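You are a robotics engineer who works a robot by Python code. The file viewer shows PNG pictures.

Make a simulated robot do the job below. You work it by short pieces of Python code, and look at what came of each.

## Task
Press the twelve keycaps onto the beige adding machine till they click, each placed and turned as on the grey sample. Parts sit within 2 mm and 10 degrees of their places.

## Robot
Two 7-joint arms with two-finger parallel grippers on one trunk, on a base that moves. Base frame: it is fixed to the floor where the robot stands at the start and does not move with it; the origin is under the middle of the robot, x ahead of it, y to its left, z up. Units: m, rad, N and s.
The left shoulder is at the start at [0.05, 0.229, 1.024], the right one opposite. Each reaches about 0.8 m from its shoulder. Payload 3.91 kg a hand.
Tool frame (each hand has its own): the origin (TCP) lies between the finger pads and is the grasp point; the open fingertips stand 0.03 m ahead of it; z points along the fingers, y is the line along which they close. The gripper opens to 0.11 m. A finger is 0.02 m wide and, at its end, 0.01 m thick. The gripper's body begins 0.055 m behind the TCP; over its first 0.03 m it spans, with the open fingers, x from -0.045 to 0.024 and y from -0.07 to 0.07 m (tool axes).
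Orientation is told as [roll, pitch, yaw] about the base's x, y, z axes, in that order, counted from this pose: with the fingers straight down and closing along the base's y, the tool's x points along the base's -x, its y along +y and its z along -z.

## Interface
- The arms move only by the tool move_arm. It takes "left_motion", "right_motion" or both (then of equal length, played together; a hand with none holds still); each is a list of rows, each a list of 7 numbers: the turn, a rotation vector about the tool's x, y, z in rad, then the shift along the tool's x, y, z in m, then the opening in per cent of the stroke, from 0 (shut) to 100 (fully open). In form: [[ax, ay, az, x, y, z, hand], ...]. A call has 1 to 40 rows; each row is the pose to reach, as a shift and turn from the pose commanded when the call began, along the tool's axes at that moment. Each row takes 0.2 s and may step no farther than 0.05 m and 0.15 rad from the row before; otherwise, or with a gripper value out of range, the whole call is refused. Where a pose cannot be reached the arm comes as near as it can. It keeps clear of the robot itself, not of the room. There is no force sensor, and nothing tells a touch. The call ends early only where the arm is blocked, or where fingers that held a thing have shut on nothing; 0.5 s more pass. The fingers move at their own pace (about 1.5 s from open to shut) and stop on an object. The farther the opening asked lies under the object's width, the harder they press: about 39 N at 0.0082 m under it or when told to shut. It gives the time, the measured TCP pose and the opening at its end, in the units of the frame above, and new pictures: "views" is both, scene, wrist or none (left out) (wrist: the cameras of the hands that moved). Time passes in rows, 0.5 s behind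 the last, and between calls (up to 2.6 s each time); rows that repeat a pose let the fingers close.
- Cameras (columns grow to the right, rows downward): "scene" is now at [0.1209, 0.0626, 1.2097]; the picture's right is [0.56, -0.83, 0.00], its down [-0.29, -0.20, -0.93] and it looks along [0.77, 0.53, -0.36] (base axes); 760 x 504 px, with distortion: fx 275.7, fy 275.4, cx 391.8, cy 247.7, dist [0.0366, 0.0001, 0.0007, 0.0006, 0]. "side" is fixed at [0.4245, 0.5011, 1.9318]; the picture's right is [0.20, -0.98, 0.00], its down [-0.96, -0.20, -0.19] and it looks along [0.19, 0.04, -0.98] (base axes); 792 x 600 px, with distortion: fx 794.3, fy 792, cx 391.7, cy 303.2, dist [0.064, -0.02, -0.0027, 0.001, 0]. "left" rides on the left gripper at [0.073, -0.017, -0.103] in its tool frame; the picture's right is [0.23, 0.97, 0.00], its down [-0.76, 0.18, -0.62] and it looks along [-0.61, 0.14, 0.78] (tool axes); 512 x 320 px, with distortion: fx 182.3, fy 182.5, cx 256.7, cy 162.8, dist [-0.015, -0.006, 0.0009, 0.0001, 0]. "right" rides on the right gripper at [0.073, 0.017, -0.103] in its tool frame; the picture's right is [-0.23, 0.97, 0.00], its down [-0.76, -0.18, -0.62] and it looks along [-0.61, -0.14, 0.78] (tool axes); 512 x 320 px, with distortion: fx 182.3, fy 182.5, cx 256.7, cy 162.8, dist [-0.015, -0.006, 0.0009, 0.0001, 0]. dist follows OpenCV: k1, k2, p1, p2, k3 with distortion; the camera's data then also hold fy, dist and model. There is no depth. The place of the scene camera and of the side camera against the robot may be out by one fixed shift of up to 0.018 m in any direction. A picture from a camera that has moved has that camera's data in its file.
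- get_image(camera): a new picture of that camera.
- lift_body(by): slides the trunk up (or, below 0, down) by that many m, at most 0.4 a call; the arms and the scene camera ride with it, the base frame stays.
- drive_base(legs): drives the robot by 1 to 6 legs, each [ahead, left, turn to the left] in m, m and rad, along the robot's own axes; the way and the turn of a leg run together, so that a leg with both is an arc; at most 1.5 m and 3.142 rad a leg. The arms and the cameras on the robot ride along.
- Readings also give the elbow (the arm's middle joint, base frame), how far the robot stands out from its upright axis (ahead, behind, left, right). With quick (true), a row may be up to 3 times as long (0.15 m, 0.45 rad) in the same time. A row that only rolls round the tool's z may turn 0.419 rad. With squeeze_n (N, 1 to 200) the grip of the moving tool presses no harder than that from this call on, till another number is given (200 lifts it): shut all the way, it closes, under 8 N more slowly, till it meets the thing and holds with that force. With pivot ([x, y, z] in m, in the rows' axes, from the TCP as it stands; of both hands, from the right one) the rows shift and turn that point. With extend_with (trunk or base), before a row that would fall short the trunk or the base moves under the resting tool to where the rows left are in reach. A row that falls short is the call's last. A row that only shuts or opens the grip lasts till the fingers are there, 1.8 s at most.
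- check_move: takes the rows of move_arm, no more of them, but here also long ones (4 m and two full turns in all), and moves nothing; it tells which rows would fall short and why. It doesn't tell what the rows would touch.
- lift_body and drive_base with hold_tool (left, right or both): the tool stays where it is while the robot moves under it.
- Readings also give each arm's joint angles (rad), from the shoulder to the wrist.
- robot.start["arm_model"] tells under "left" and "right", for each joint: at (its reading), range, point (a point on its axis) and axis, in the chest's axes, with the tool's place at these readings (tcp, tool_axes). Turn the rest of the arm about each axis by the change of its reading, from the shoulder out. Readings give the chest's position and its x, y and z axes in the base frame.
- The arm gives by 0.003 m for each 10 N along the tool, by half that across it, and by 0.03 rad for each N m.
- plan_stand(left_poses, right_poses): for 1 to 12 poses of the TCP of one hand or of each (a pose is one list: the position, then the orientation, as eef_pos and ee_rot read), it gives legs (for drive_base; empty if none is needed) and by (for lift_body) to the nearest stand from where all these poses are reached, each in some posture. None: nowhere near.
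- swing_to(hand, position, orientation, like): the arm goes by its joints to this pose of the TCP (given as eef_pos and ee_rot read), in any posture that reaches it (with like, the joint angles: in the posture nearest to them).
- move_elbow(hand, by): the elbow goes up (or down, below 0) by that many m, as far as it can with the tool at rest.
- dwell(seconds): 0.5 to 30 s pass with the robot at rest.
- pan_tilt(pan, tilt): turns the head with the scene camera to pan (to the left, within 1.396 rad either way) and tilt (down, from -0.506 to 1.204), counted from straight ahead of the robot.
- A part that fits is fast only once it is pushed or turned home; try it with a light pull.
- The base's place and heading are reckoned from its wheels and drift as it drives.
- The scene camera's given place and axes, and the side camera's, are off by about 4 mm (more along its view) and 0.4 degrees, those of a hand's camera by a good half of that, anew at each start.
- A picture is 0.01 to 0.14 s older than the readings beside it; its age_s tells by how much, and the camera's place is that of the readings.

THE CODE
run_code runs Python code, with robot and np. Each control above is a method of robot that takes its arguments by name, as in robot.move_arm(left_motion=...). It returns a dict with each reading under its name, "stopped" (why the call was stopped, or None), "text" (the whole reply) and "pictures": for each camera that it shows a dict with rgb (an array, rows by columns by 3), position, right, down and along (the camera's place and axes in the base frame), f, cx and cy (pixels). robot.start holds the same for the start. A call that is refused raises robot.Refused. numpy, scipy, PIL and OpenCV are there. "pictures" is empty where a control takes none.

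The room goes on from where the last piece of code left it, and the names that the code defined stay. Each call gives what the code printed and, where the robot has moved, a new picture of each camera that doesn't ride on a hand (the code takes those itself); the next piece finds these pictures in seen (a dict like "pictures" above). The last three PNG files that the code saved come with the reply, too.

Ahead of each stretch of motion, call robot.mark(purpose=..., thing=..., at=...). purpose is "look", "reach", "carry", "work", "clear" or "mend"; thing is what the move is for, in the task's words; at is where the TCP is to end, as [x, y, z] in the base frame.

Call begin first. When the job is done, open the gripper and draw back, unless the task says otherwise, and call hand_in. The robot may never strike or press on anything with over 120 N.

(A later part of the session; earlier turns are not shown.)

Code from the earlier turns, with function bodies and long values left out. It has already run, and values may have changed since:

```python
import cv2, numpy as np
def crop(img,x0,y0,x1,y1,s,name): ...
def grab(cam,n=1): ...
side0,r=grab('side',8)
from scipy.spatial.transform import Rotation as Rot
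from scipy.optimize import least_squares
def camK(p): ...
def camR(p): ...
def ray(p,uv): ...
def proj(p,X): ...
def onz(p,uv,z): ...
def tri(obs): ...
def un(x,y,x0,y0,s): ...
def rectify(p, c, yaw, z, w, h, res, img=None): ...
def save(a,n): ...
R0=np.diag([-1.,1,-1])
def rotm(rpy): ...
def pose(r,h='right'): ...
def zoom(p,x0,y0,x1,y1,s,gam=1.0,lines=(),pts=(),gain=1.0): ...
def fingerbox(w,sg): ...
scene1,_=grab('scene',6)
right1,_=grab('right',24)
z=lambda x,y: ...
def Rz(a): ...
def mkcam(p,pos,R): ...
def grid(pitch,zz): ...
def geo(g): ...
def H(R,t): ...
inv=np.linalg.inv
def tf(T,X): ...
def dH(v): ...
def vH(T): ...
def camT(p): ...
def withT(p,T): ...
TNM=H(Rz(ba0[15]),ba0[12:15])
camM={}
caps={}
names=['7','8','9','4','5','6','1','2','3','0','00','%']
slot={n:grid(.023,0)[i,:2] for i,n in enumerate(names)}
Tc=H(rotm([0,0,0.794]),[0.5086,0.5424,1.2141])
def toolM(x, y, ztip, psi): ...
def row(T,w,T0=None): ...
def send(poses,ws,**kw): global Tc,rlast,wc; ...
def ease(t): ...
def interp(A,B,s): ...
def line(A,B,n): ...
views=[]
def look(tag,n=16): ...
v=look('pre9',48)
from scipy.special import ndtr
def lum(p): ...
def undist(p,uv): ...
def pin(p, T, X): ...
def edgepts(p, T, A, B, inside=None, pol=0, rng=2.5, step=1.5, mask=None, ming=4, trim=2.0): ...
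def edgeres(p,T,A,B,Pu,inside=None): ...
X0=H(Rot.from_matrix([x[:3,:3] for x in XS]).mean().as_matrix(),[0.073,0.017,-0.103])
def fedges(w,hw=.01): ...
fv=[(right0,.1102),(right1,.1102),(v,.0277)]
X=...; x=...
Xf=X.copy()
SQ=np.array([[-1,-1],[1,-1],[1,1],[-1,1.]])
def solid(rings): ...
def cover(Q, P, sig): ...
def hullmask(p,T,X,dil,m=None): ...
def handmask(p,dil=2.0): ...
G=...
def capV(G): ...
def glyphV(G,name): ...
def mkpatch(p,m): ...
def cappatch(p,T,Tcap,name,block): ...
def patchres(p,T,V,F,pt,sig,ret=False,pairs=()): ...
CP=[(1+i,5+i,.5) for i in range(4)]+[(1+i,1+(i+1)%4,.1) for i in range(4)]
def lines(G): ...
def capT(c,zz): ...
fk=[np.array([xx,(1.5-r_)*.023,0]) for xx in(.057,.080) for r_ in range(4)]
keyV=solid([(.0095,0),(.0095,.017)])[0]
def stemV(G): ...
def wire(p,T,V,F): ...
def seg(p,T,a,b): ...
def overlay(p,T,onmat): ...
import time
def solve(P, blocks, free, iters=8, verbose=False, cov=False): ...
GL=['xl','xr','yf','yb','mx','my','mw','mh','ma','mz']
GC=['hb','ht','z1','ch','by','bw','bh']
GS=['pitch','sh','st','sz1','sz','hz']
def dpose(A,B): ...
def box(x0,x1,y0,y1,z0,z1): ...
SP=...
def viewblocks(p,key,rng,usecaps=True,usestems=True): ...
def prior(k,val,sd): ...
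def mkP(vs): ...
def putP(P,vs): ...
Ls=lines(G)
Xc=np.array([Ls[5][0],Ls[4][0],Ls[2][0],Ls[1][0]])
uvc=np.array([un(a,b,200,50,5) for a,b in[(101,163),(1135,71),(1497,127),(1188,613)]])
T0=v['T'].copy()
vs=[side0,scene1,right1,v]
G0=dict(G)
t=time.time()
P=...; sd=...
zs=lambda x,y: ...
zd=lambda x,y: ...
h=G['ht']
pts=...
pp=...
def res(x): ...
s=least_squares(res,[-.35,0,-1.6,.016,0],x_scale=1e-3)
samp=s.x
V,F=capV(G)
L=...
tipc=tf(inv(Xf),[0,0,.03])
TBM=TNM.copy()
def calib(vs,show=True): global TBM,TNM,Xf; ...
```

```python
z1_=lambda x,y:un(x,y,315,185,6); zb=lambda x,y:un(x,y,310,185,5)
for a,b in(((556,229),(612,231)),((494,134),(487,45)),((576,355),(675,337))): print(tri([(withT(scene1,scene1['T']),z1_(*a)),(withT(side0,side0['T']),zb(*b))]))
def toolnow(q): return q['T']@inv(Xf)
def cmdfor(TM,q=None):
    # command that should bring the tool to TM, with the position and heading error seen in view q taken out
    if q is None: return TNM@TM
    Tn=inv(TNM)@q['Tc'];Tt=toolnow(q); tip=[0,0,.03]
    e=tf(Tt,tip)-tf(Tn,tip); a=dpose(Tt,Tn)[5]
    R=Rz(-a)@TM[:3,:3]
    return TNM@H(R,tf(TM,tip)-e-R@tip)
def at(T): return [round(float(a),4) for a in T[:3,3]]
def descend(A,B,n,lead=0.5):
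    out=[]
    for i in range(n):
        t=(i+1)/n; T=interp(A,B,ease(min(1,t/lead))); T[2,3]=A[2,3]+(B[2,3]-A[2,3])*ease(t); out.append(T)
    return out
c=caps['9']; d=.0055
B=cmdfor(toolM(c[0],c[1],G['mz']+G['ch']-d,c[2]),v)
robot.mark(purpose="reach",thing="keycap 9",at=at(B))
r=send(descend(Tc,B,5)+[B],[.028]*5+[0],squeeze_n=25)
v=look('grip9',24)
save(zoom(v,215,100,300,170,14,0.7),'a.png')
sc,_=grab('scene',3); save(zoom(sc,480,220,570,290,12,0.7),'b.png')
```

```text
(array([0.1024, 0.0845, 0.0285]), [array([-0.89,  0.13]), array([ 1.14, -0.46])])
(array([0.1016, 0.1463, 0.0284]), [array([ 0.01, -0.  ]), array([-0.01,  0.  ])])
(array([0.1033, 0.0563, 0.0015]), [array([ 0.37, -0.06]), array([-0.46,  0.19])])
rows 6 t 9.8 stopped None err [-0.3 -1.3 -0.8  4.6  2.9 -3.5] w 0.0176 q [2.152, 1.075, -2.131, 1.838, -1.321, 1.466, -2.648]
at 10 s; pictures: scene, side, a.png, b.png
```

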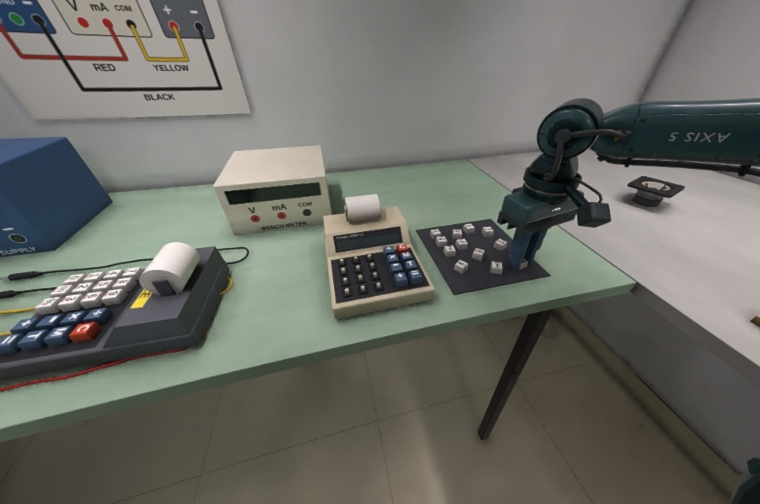

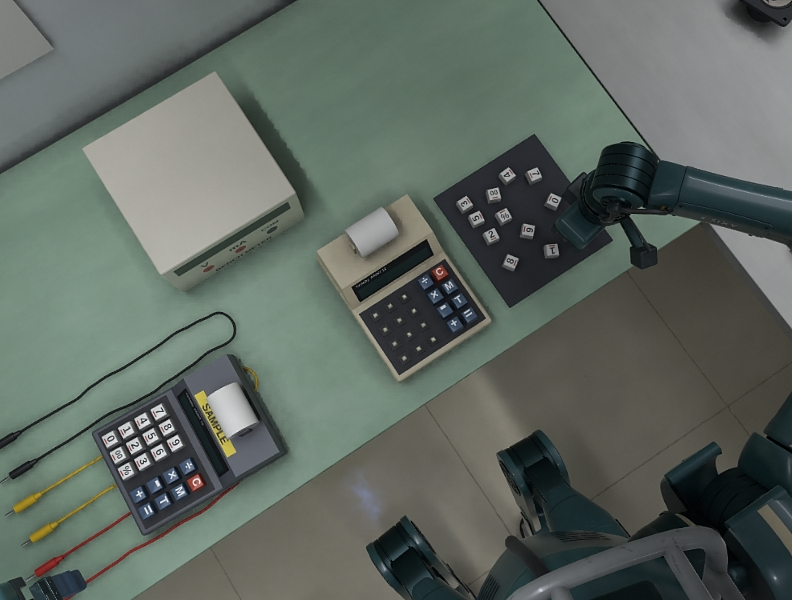

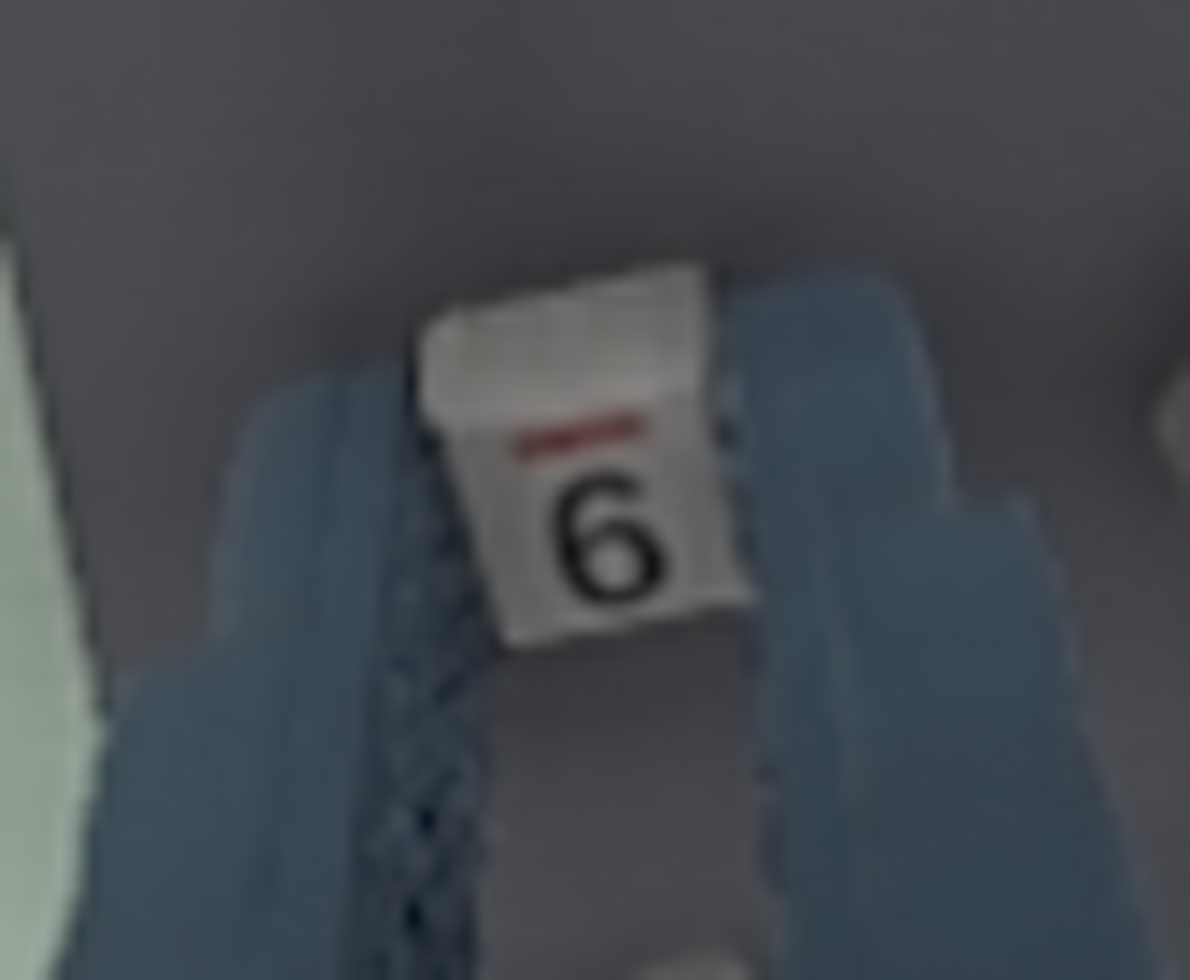

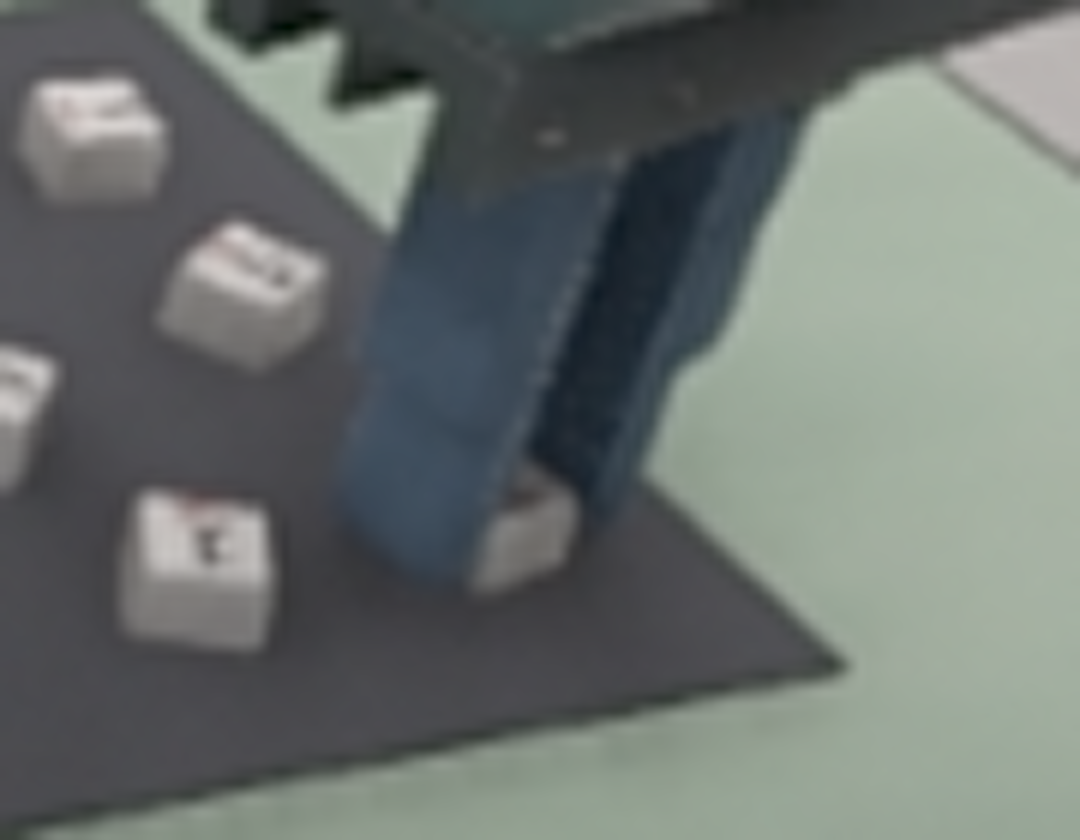

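```python
onmat=[k for k in names if k!='9']; bare=list(names); seated={}
def locate(q,T0=None,held=None,freecaps=True,rngs=(3.5,1.5)):
    q['sig']=.55;q['onmat']=list(onmat);q['bare']=list(bare);q['held']=held
    Tp=inv(TNM)@q['Tc']@Xf; q['T']=Tp.copy() if T0 is None else T0
    pr=(['T0'],lambda P:dpose(P['T0']@inv(Xf),Tp@inv(Xf))/[.003,.003,.006,.005,.005,.005],False)
    for j,rng in enumerate(rngs):
        P=mkP([q]);B=viewblocks(q,'T0',rng)+[pr]; fr=['T0']
        if j==len(rngs)-1 and freecaps:
            ks=sorted({d for b in B for d in b[0] if d[0]=='c' and d[1:] in names}); fr+=ks
            B+=[([k],(lambda P,k=k,c0=P[k].copy():(P[k]-c0)/np.array([.00015,.00015,.012])),True) for k in ks]
        c,sd=solve(P,B,fr,iters=12); q['T']=P['T0']
    q['caps']={k[1:]:P[k] for k in fr[1:]}; q['sd']=sd['T0']
    Tt=toolnow(q);Tn=inv(TNM)@q['Tc']
    print(q['tag'],'tip',np.round(tf(Tt,[0,0,.03])*1e3,2),'tip-cmd',np.round((tf(Tt,[0,0,.03])-tf(Tn,[0,0,.03]))*1e3,2),'rot',np.round(dpose(Tt,Tn)[3:]*1e3,1),'sd',np.round(sd['T0']*1e3,2),'npts',[len(a) for a in q['pts']])
    return Tt
def heldpatch(q,Tcam,Tcap,name,block=None):
    V,F=capV(G); m=hullmask(q,Tcam,tf(Tcap,V),2.2)&~hullmask(q,Tcam,tf(Tcap,glyphV(G,name)),0.6)
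    if block is not None: m&=~block
    pt=mkpatch(q,m); a=np.arctan2(pt['c'][:,1],pt['c'][:,0]); n=20
    da=(a[:,None]-np.arange(n)*2*np.pi/n+np.pi)%(2*np.pi)-np.pi
    pt['bgB']=np.clip(1-np.abs(da)/(2*np.pi/n),0,1); return pt
def heldres(q,Tcam,Tcap,pt,P=None,ret=False):
    V,F=capV(G if P is None else P); C=cover(pin(q,Tcam,tf(Tcap,V))[F],pt['P'],q['sig'])
    bg=1-C[:,:9].sum(1,keepdims=True); sd_=C[:,1:9].sum(1,keepdims=True)
    A=np.hstack([C,bg*pt['bgB'],C[:,:1]*pt['c'],sd_*pt['c']*.3]); mu=pt['I'].mean(); N=A.T@A+2e-2*np.eye(A.shape[1])
    for i,j,lam in CP: N[i,i]+=lam;N[j,j]+=lam;N[i,j]-=lam;N[j,i]-=lam
    m=A@np.linalg.solve(N,A.T@(pt['I']-mu))+mu
    return m if ret else (m-pt['I'])/5.
def showfit(q,Tcam,Tcap,pt,s=12):
    V,F=capV(G); uv=proj(withT(q,Tcam),tf(Tcap,V)).mean(0); x0,y0=int(uv[0])-24,int(uv[1])-24
    q2=dict(q);a=q['avg'].copy();a[pt['xy'][1],pt['xy'][0]]=heldres(q,Tcam,Tcap,pt,ret=True)[:,None];q2['avg']=a
    return np.hstack([zoom(q,x0,y0,x0+48,y0+48,s,.7),zoom(q,x0,y0,x0+48,y0+48,s,.7,wire(q,Tcam,tf(Tcap,V),F)),zoom(q2,x0,y0,x0+48,y0+48,s,.7)])
def fitcap(q,Tcam,Tprior,name,sds,init=None,block=None):
    P={'C':(Tprior if init is None else init).copy()}
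    for it in range(3):
        pt=heldpatch(q,Tcam,P['C'],name,block)
        c,sd=solve(P,[(['C'],lambda P:heldres(q,Tcam,P['C'],pt),True),(['C'],lambda P:dpose(P['C'],Tprior)/np.array(sds),False)],['C'],iters=15)
    return P['C'],sd['C'],pt,c/len(pt['I'])
def desc(T): return np.round(T[:3,3]*1e3,2),np.round(np.degrees(Rot.from_matrix(T[:3,:3]).as_euler('zxy')),1)
Tt=locate(v,held=inv(toolM(c[0],c[1],G['mz']+G['ch']-d,c[2]))@capT(c,G['mz']))
Cm,sd,pt,cc=fitcap(v,v['T'],capT(c,G['mz']),'9',[.003,.003,.00005,.005,.005,.05]); print(desc(Cm),sd*1e3,cc)
grip=inv(Tt)@Cm; print('grip',desc(grip))
save(showfit(v,v['T'],Cm,pt),'a.png')
C2,sd,pt,cc=fitcap(v,v['T'],Cm,'9',[.003,.003,.003,.1,.1,.05]); print(desc(C2),sd*1e3,cc)
print({k:np.round((a-caps[k])*1e3,1) for k,a in v['caps'].items()})
v['held']=grip
calib(views)
```

```text
grip9 tip [278.94 -17.86 -18.57] tip-cmd [ 0.57 -0.03 -0.34] rot [ 2.5  2.9 -0.9] sd [0.19 0.16 0.13 1.   0.96 0.5 ] npts [5, 53, 113, 25, 44]
(array([279.03, -17.71, -26.08]), array([10.5, -0. , -0.1])) [0.0621 0.0555 0.0496 3.6809 4.3091 5.0399] 0.5469054350164143
grip (array([-0.11, -0.14, 37.51]), array([ -89.7,   -0.2, -179.8]))
(array([279.33, -16.35, -29.39]), array([10. , -4.3, -1.6])) [0.0898 0.209  0.3858 6.2349 7.9127 5.044 ] 0.5131909426963712
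{'1': array([-0.1,  0.1,  9.3]), '6': array([0. , 0.1, 3.4]), '8': array([0. , 0.1, 1.8])}
X-X0 [ 2.3714 -0.9845 -3.2218 -4.5171 -3.5906 -3.0607] tip shift [0.0184 0.0108 0.0571]
N [ 0.5793  0.527   0.8756 -0.0017 -0.0019 -0.7716] B [ 0.5801  0.5266  0.8754  0.     -0.0001 -0.7756]
right1   cmd [-1.1  0.1  0.8 -1.3 -2.2  2.3] read [ 0.7  0.6  0.9 -1.5 -3.  -0.7] cam [-1.3 -0.6  0.3 -0.5 -0.5 -1.9]
pre9     cmd [ 0.7  0.  -0.5  0.4  2.1 -0.8] read [-0.6 -0.1 -1.  -1.6  2.9  1.8] cam [ 0.  -0.4 -0.  -0.2  0.9  1.3]
grip9    cmd [ 0.5 -0.1 -0.2  1.8  2.5 -0.5] read [ 0.6  0.3 -0.2  1.3 -0.5 -1. ] cam [ 0.6  0.3 -0.1  1.8  0.5  0.5]
at 10 s; pictures: a.png
```

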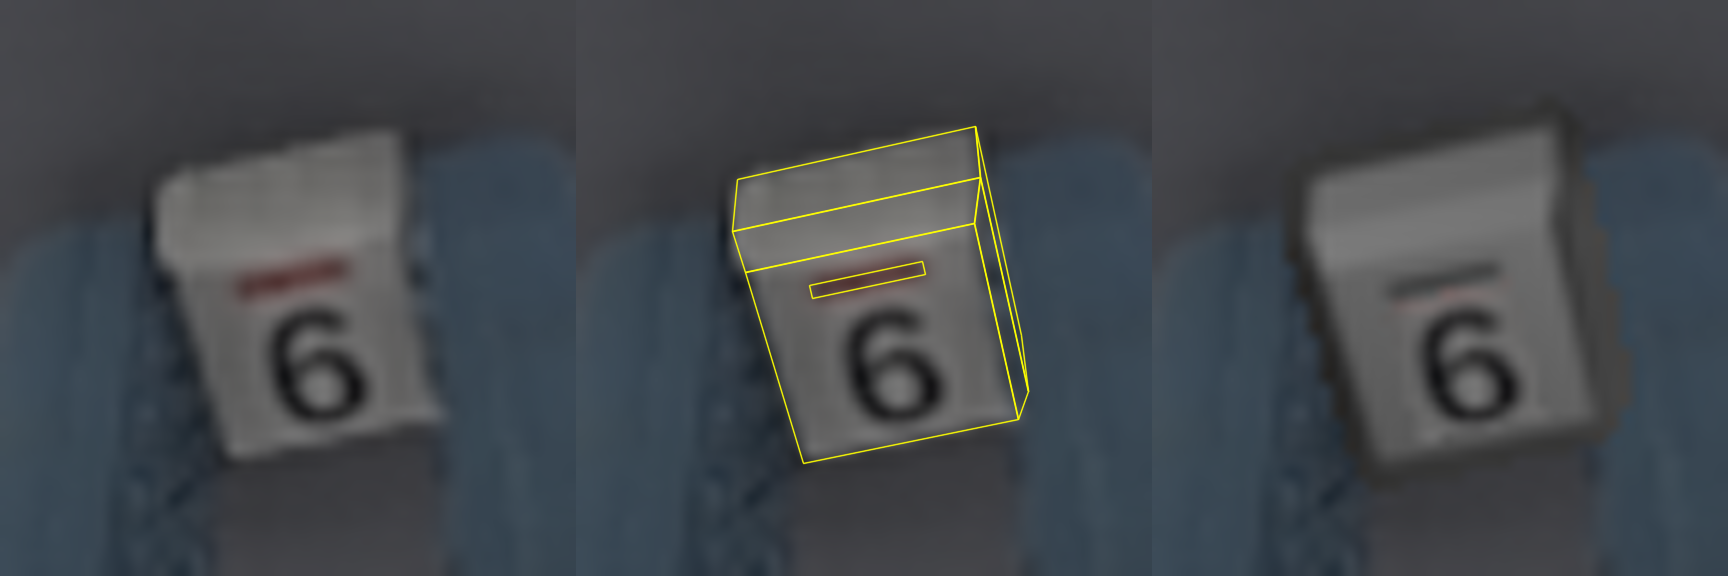

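```python
def psiof(T):
    R=(inv(TNM)@T)[:3,:3]@R0; a=np.arctan2(R[1,0],R[0,0])-np.pi/2
    return (a-np.radians(45))%(2*np.pi)+np.radians(45)-2*np.pi
def trap(t,a=.2):
    t=np.clip(t,0,1);vm=1/(1-a)
    return vm*t*t/(2*a) if t<a else 1-vm*(1-t)**2/(2*a) if t>1-a else vm*(t-a/2)
def arc(A,B,zc,lead=1.5,tail=1.5,nup=4,ndn=4):
    dpsi=psiof(B)-psiof(A); L=np.linalg.norm((B-A)[:2,3])
    m=max(L*1.5/.044,abs(dpsi)/(1-.15)/.143,4); n=int(np.ceil(m+lead+tail)); m=n-lead-tail
    zN=tf(TNM,[.12,.03,zc+.03])[2]; out=[]
    rest=Rot.from_matrix(B[:3,:3]@(Rz(dpsi)@A[:3,:3]).T).as_rotvec()
    cl=lambda t:min(1,max(0,t))
    for i in range(1,n+1):
        t=cl((i-lead)/m); s=ease(t); u=trap(t,.15)
        p=A[:3,3]+(B-A)[:3,3]*s
        p[2]=A[2,3]+(zN-A[2,3])*ease(cl(i/nup))+(B[2,3]-zN)*ease(cl((i-n+ndn)/ndn))
        out.append(H(Rot.from_rotvec(rest*u).as_matrix()@Rz(dpsi*u)@A[:3,:3],p))
    return out
def height(xy,skip=()):
    x,y=xy[:,0],xy[:,1];h=np.full(len(x),G['mz'])
    inb=(x>-.047)&(x<.106)
    h[inb&(y>-.056)&(y<.15)]=0
    k=inb&(y>.055)&(y<.15);h[k]=np.clip(y[k]-.055,0,.029)
    h[(x>-.008)&(x<.068)&(y>.095)&(y<.15)]=.075
    for g in fk: h[(abs(x-g[0])<.009)&(abs(y-g[1])<.009)]=.015
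    for n_ in names:
        if n_ in skip: continue
        g=slot[n_];a,zz=(.0025,.009) if n_ in bare else (.0088,.015)
        h[(abs(x-g[0])<a)&(abs(y-g[1])<a)]=zz
    for n_ in onmat:
        if n_ in skip: continue
        c=caps[n_];q=(xy-c[:2])@Rz(c[2])[:2,:2];h[np.abs(q).max(1)<.0088]=G['mz']+G['ch']
    return h
def clearance(poses,w,holding,mar=.002,skip=()):
    gx=np.linspace(-.01-mar,.01+mar,13)
    pts=[[a,sg*(w/2+b),.03] for a in gx for sg in(-1,1) for b in np.linspace(0,.01+mar,7)]
    if holding: pts+=[[a*.9,b*.9,.039] for a in gx for b in gx]
    pts=np.array(pts);best=(9,None);ps=[Tc]+list(poses)
    for i in range(len(ps)-1):
        for s in np.linspace(.1,1,10):
            Q=tf(inv(TNM)@interp(ps[i],ps[i+1],s),pts);h=height(Q[:,:2],skip);k=h>G['mz']+1e-4
            if k.any(): best=min(best,(round(float((Q[:,2]-h)[k].min()),4),round(i+s,1)))
    return best
def carry(name,zb=.013):
    B=TNM@capT([*slot[name],0],zb)@inv(grip)
    tip=tf(inv(TNM)@B,[0,0,.03]); B=TNM@toolM(*tip,psiof(B))
    ps=arc(Tc,B,.048); cl=clearance(ps,.0176,True,skip=(name,)); print('clear',cl); assert cl[0]>.002
    robot.mark(purpose="carry",thing="keycap "+name,at=at(B))
    return send(ps,[0]*len(ps))
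vg=v
r=carry('9')
v=look('hov9',32)
save(zoom(v,100,0,420,190,5,0.8),'a.png')
Tt=locate(v,held=grip,rngs=(4.5,2.5,1.5))
save(zoom(v,100,0,420,190,5,0.8,overlay(v,v['T'],onmat),np.vstack(v['pts'])),'b.png')
g2,sd,pt,cc=fitcap(v,Xf,grip,'9',[.003,.003,.00005,.005,.005,.05]); print('grip',desc(g2),cc,'cap in M',desc(Tt@g2),slot['9'])
save(showfit(v,Xf,g2,pt),'c.png')
```

```text
clear (0.0115, np.float64(12.0))
rows 12 t 12.7 stopped None err [-0.5  0.2 -1.7  5.   4.   1.4] w 0.0176 q [2.061, 0.321, -1.981, 1.485, -1.077, 1.389, -2.121]
hov9 tip [21.52 33.13 18.18] tip-cmd [-1.37 -1.23 -2.33] rot [-3.9  1.   3.1] sd [0.05 0.1  0.06 0.63 0.26 0.19] npts [15, 68, 60, 51, 59, 10, 65]
grip (array([ 0.03, -0.06, 37.54]), array([ -89.9,   -0.2, -179.6])) 0.688363157867812 cap in M (array([21.57, 33.07, 10.64]), array([-0.1, -0.6, -0.1])) [0.023  0.0345]
at 13 s; pictures: scene, side, a.png, b.png, c.png
```

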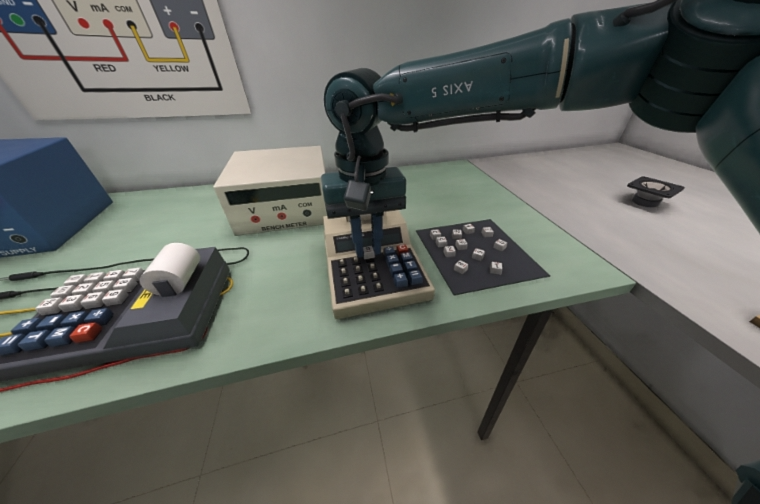

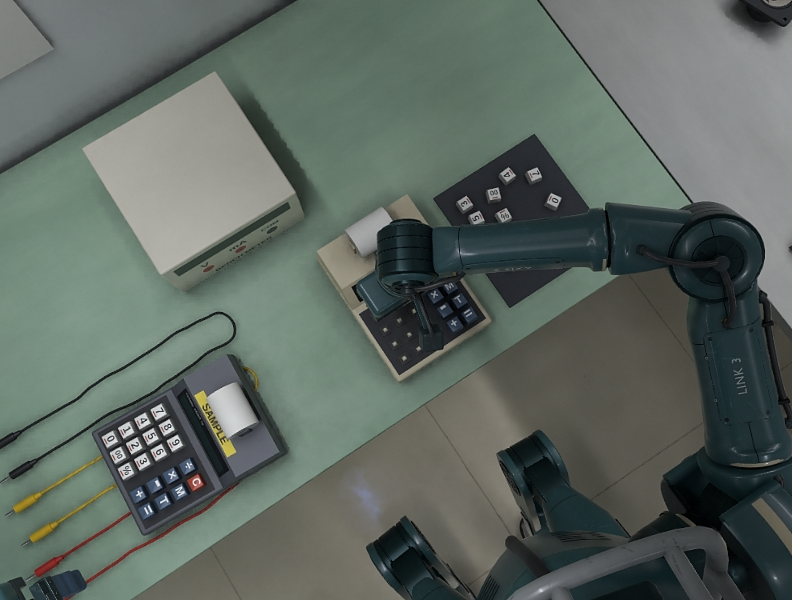

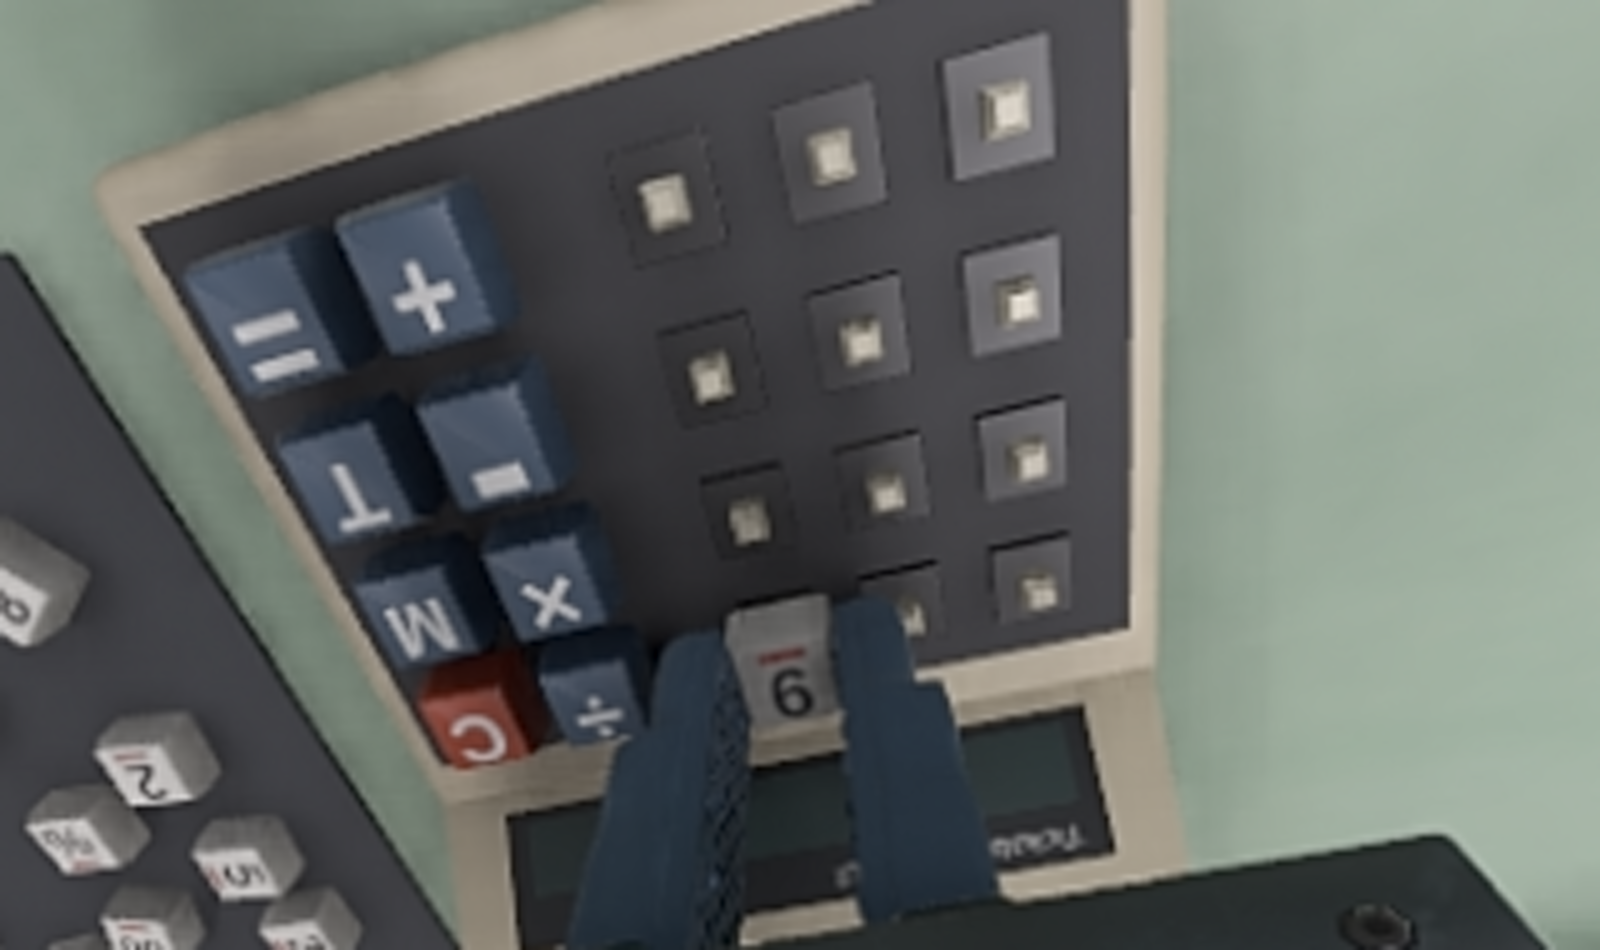

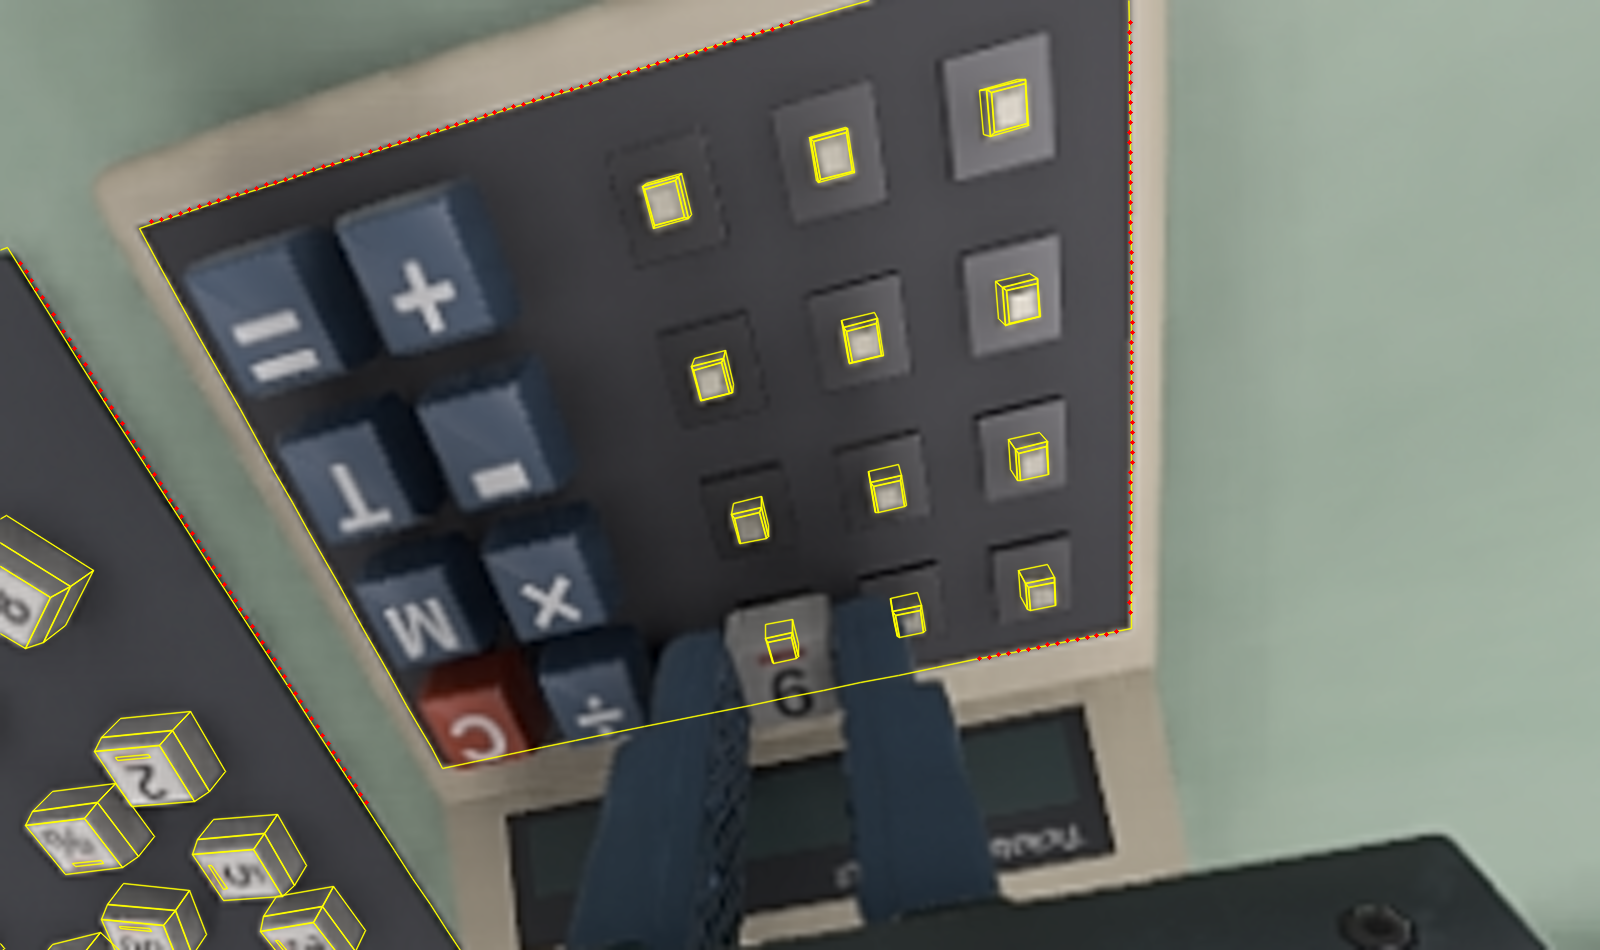

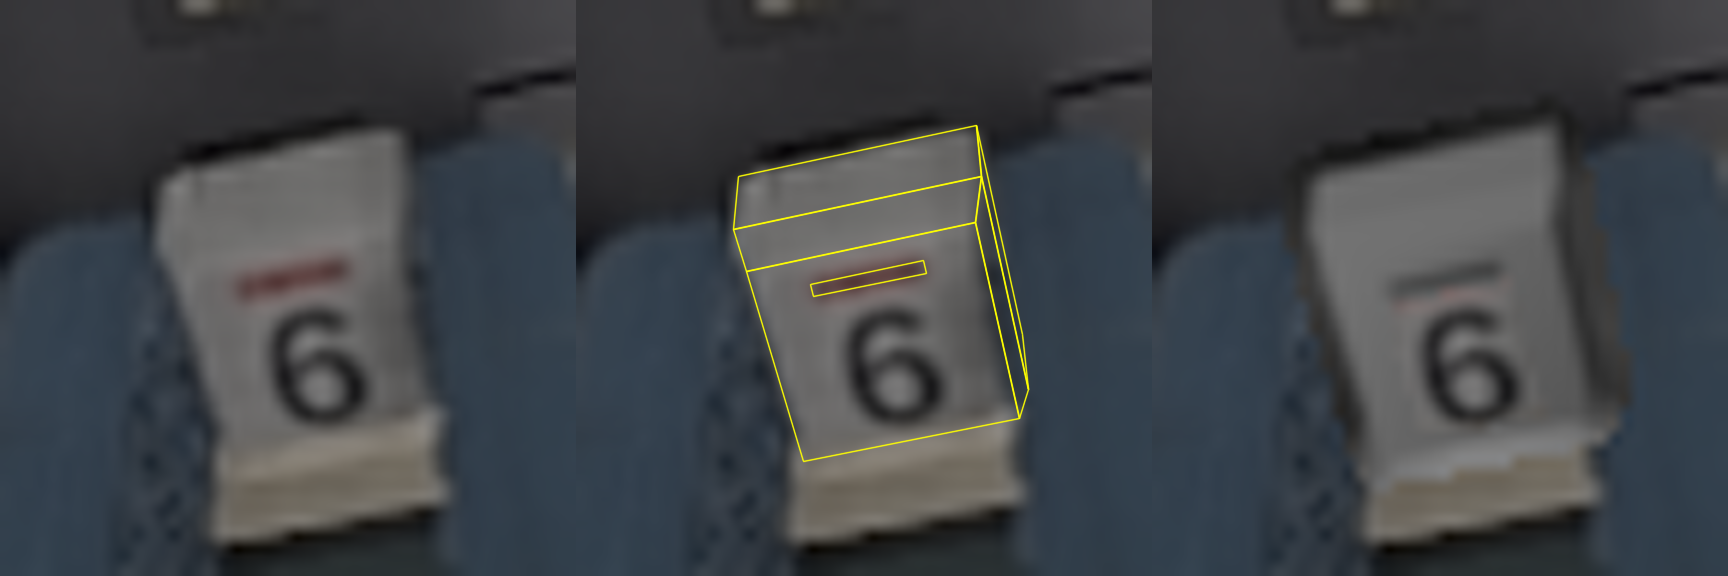

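```python
def bundle(vs,rngs=(2,1.5),extra=()):
    for rng in rngs:
        P=mkP(vs);B=[]
        for i,q in enumerate(vs): B+=viewblocks(q,'T%d'%i,rng)
        B+=[prior(k,G0[k],.001) for k in GC+GS[1:]]+[prior(k,0,.2) for k in('bias_h','bias_side','bias_scen')]
        c,sd=solve(P,B,['T%d'%i for i in range(len(vs))]+['c'+k for k in names]+GL+GC+GS[1:]+['bias_h','bias_side','bias_scen'],iters=10)
        putP(P,vs); print(c)
    print({k:(round(G[k]*1e3,2),round(float(sd[k][0])*1e3,2)) for k in G if k in sd})
    return P,B
G.update(st=.0015,sz1=.007,sz=.009)
P,B=bundle([side0,scene1]+views)
for i in range(6):
    print(i,[(round(np.mean(f(P))*.3,2),round(np.std(f(P))*.3,2)) for d_,f,_ in B if d_[0]=='T%d'%i and d_[1].startswith('bias')])
calib(views)
save(zoom(v,215,0,330,135,10,0.8),'a.png')
save(zoom(v,60,0,340,190,5,0.8,overlay(v,v['T'],onmat)),'b.png')
```

```text
5401.188485887676
5466.793634850934
{'xl': (-40.86, 0.06), 'xr': (99.01, 0.13), 'yf': (-49.45, 0.04), 'yb': (49.18, 0.1), 'mx': (226.34, 0.21), 'my': (41.1, 0.12), 'mw': (175.35, 0.21), 'mh': (189.58, 0.21), 'ma': (1.45, 0.56), 'mz': (-26.27, 0.08), 'hb': (8.67, 0.02), 'ht': (7.81, 0.01), 'z1': (7.69, 0.09), 'ch': (12.52, 0.04), 'by': (-5.49, 0.02), 'bw': (3.92, 0.04), 'bh': (0.48, 0.05), 'sh': (2.55, 0.02), 'st': (1.7, 0.02), 'sz1': (7.52, 0.15), 'sz': (8.99, 0.12), 'hz': (1.93, 0.21), 'bias_h': (-9.88, 36.45), 'bias_side': (-29.85, 38.28), 'bias_scen': (61.56, 34.1)}
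0 [(np.float64(0.04), np.float64(0.07)), (np.float64(-0.04), np.float64(0.07)), (np.float64(-0.01), np.float64(0.06)), (np.float64(-0.06), np.float64(0.06)), (np.float64(0.01), np.float64(0.07)), (np.float64(0.06), np.float64(0.09)), (np.float64(0.03), np.float64(0.07)), (np.float64(-0.05), np.float64(0.06))]
1 [(np.float64(-0.28), np.float64(0.07)), (np.float64(-0.05), np.float64(0.09)), (np.float64(-0.13), np.float64(0.09)), (np.float64(0.44), np.float64(0.1)), (np.float64(-0.09), np.float64(0.07)), (np.float64(-0.06), np.float64(0.08)), (np.float64(0.13), np.float64(0.06))]
2 [(np.float64(-0.11), np.float64(0.08)), (np.float64(-0.03), np.float64(0.07)), (np.float64(0.07), np.float64(0.07)), (np.float64(-0.1), np.float64(0.04)), (np.float64(-0.05), np.float64(0.07)), (np.float64(-0.1), np.float64(0.08)), (np.float64(-0.0), np.float64(0.08))]
3 [(np.float64(0.02), np.float64(0.07)), (np.float64(0.02), np.float64(0.07)), (np.float64(0.02), np.float64(0.14)), (np.float64(-0.07), np.float64(0.07)), (np.float64(-0.13), np.float64(0.1))]
4 [(np.float64(0.01), np.float64(0.0)), (np.float64(-0.01), np.float64(0.06)), (np.float64(0.07), np.float64(0.14)), (np.float64(-0.1), np.float64(0.09)), (np.float64(-0.06), np.float64(0.08))]
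5 [(np.float64(0.03), np.float64(0.06)), (np.float64(0.02), np.float64(0.08)), (np.float64(0.04), np.float64(0.12)), (np.float64(-0.38), np.float64(0.11)), (np.float64(0.14), np.float64(0.07)), (np.float64(-0.13), np.float64(0.08)), (np.float64(0.59), np.float64(0.1))]
X-X0 [ 2.3313 -1.1104 -3.3328 -5.976  -2.9993 -2.1263] tip shift [0.0743 0.0138 0.0141]
N [ 0.5801  0.5272  0.8764  0.0006 -0.0037 -0.7756] B [ 0.5802  0.5267  0.8757  0.0003 -0.0003 -0.778 ]
right1   cmd [-0.8  0.6  1.5  0.4 -3.5  0.2] read [ 0.8  1.3  1.2 -2.1 -3.5 -1.1] cam [-1.2  0.1  0.6 -1.1 -1.1 -2.3]
pre9     cmd [ 1.1  0.  -0.2  2.4  3.2 -1.5] read [-0.5 -0.2 -1.4 -2.   4.8  2.7] cam [ 0.  -0.5 -0.3 -0.5  2.7  2.2]
grip9    cmd [ 0.8  0.   0.1  3.2  4.4 -0.6] read [ 0.6  0.3 -0.6  0.4  2.1  0.5] cam [ 0.6  0.3 -0.5  0.9  3.   2. ]
hov9     cmd [-1.1 -0.7 -1.4  1.  -0.3  1.8] read [ 0.1 -0.8 -0.5 -1.3 -3.7 -2. ] cam [-0.3 -0.5  1.4  0.6 -4.4 -1.5]
at 13 s; pictures: a.png, b.png
```

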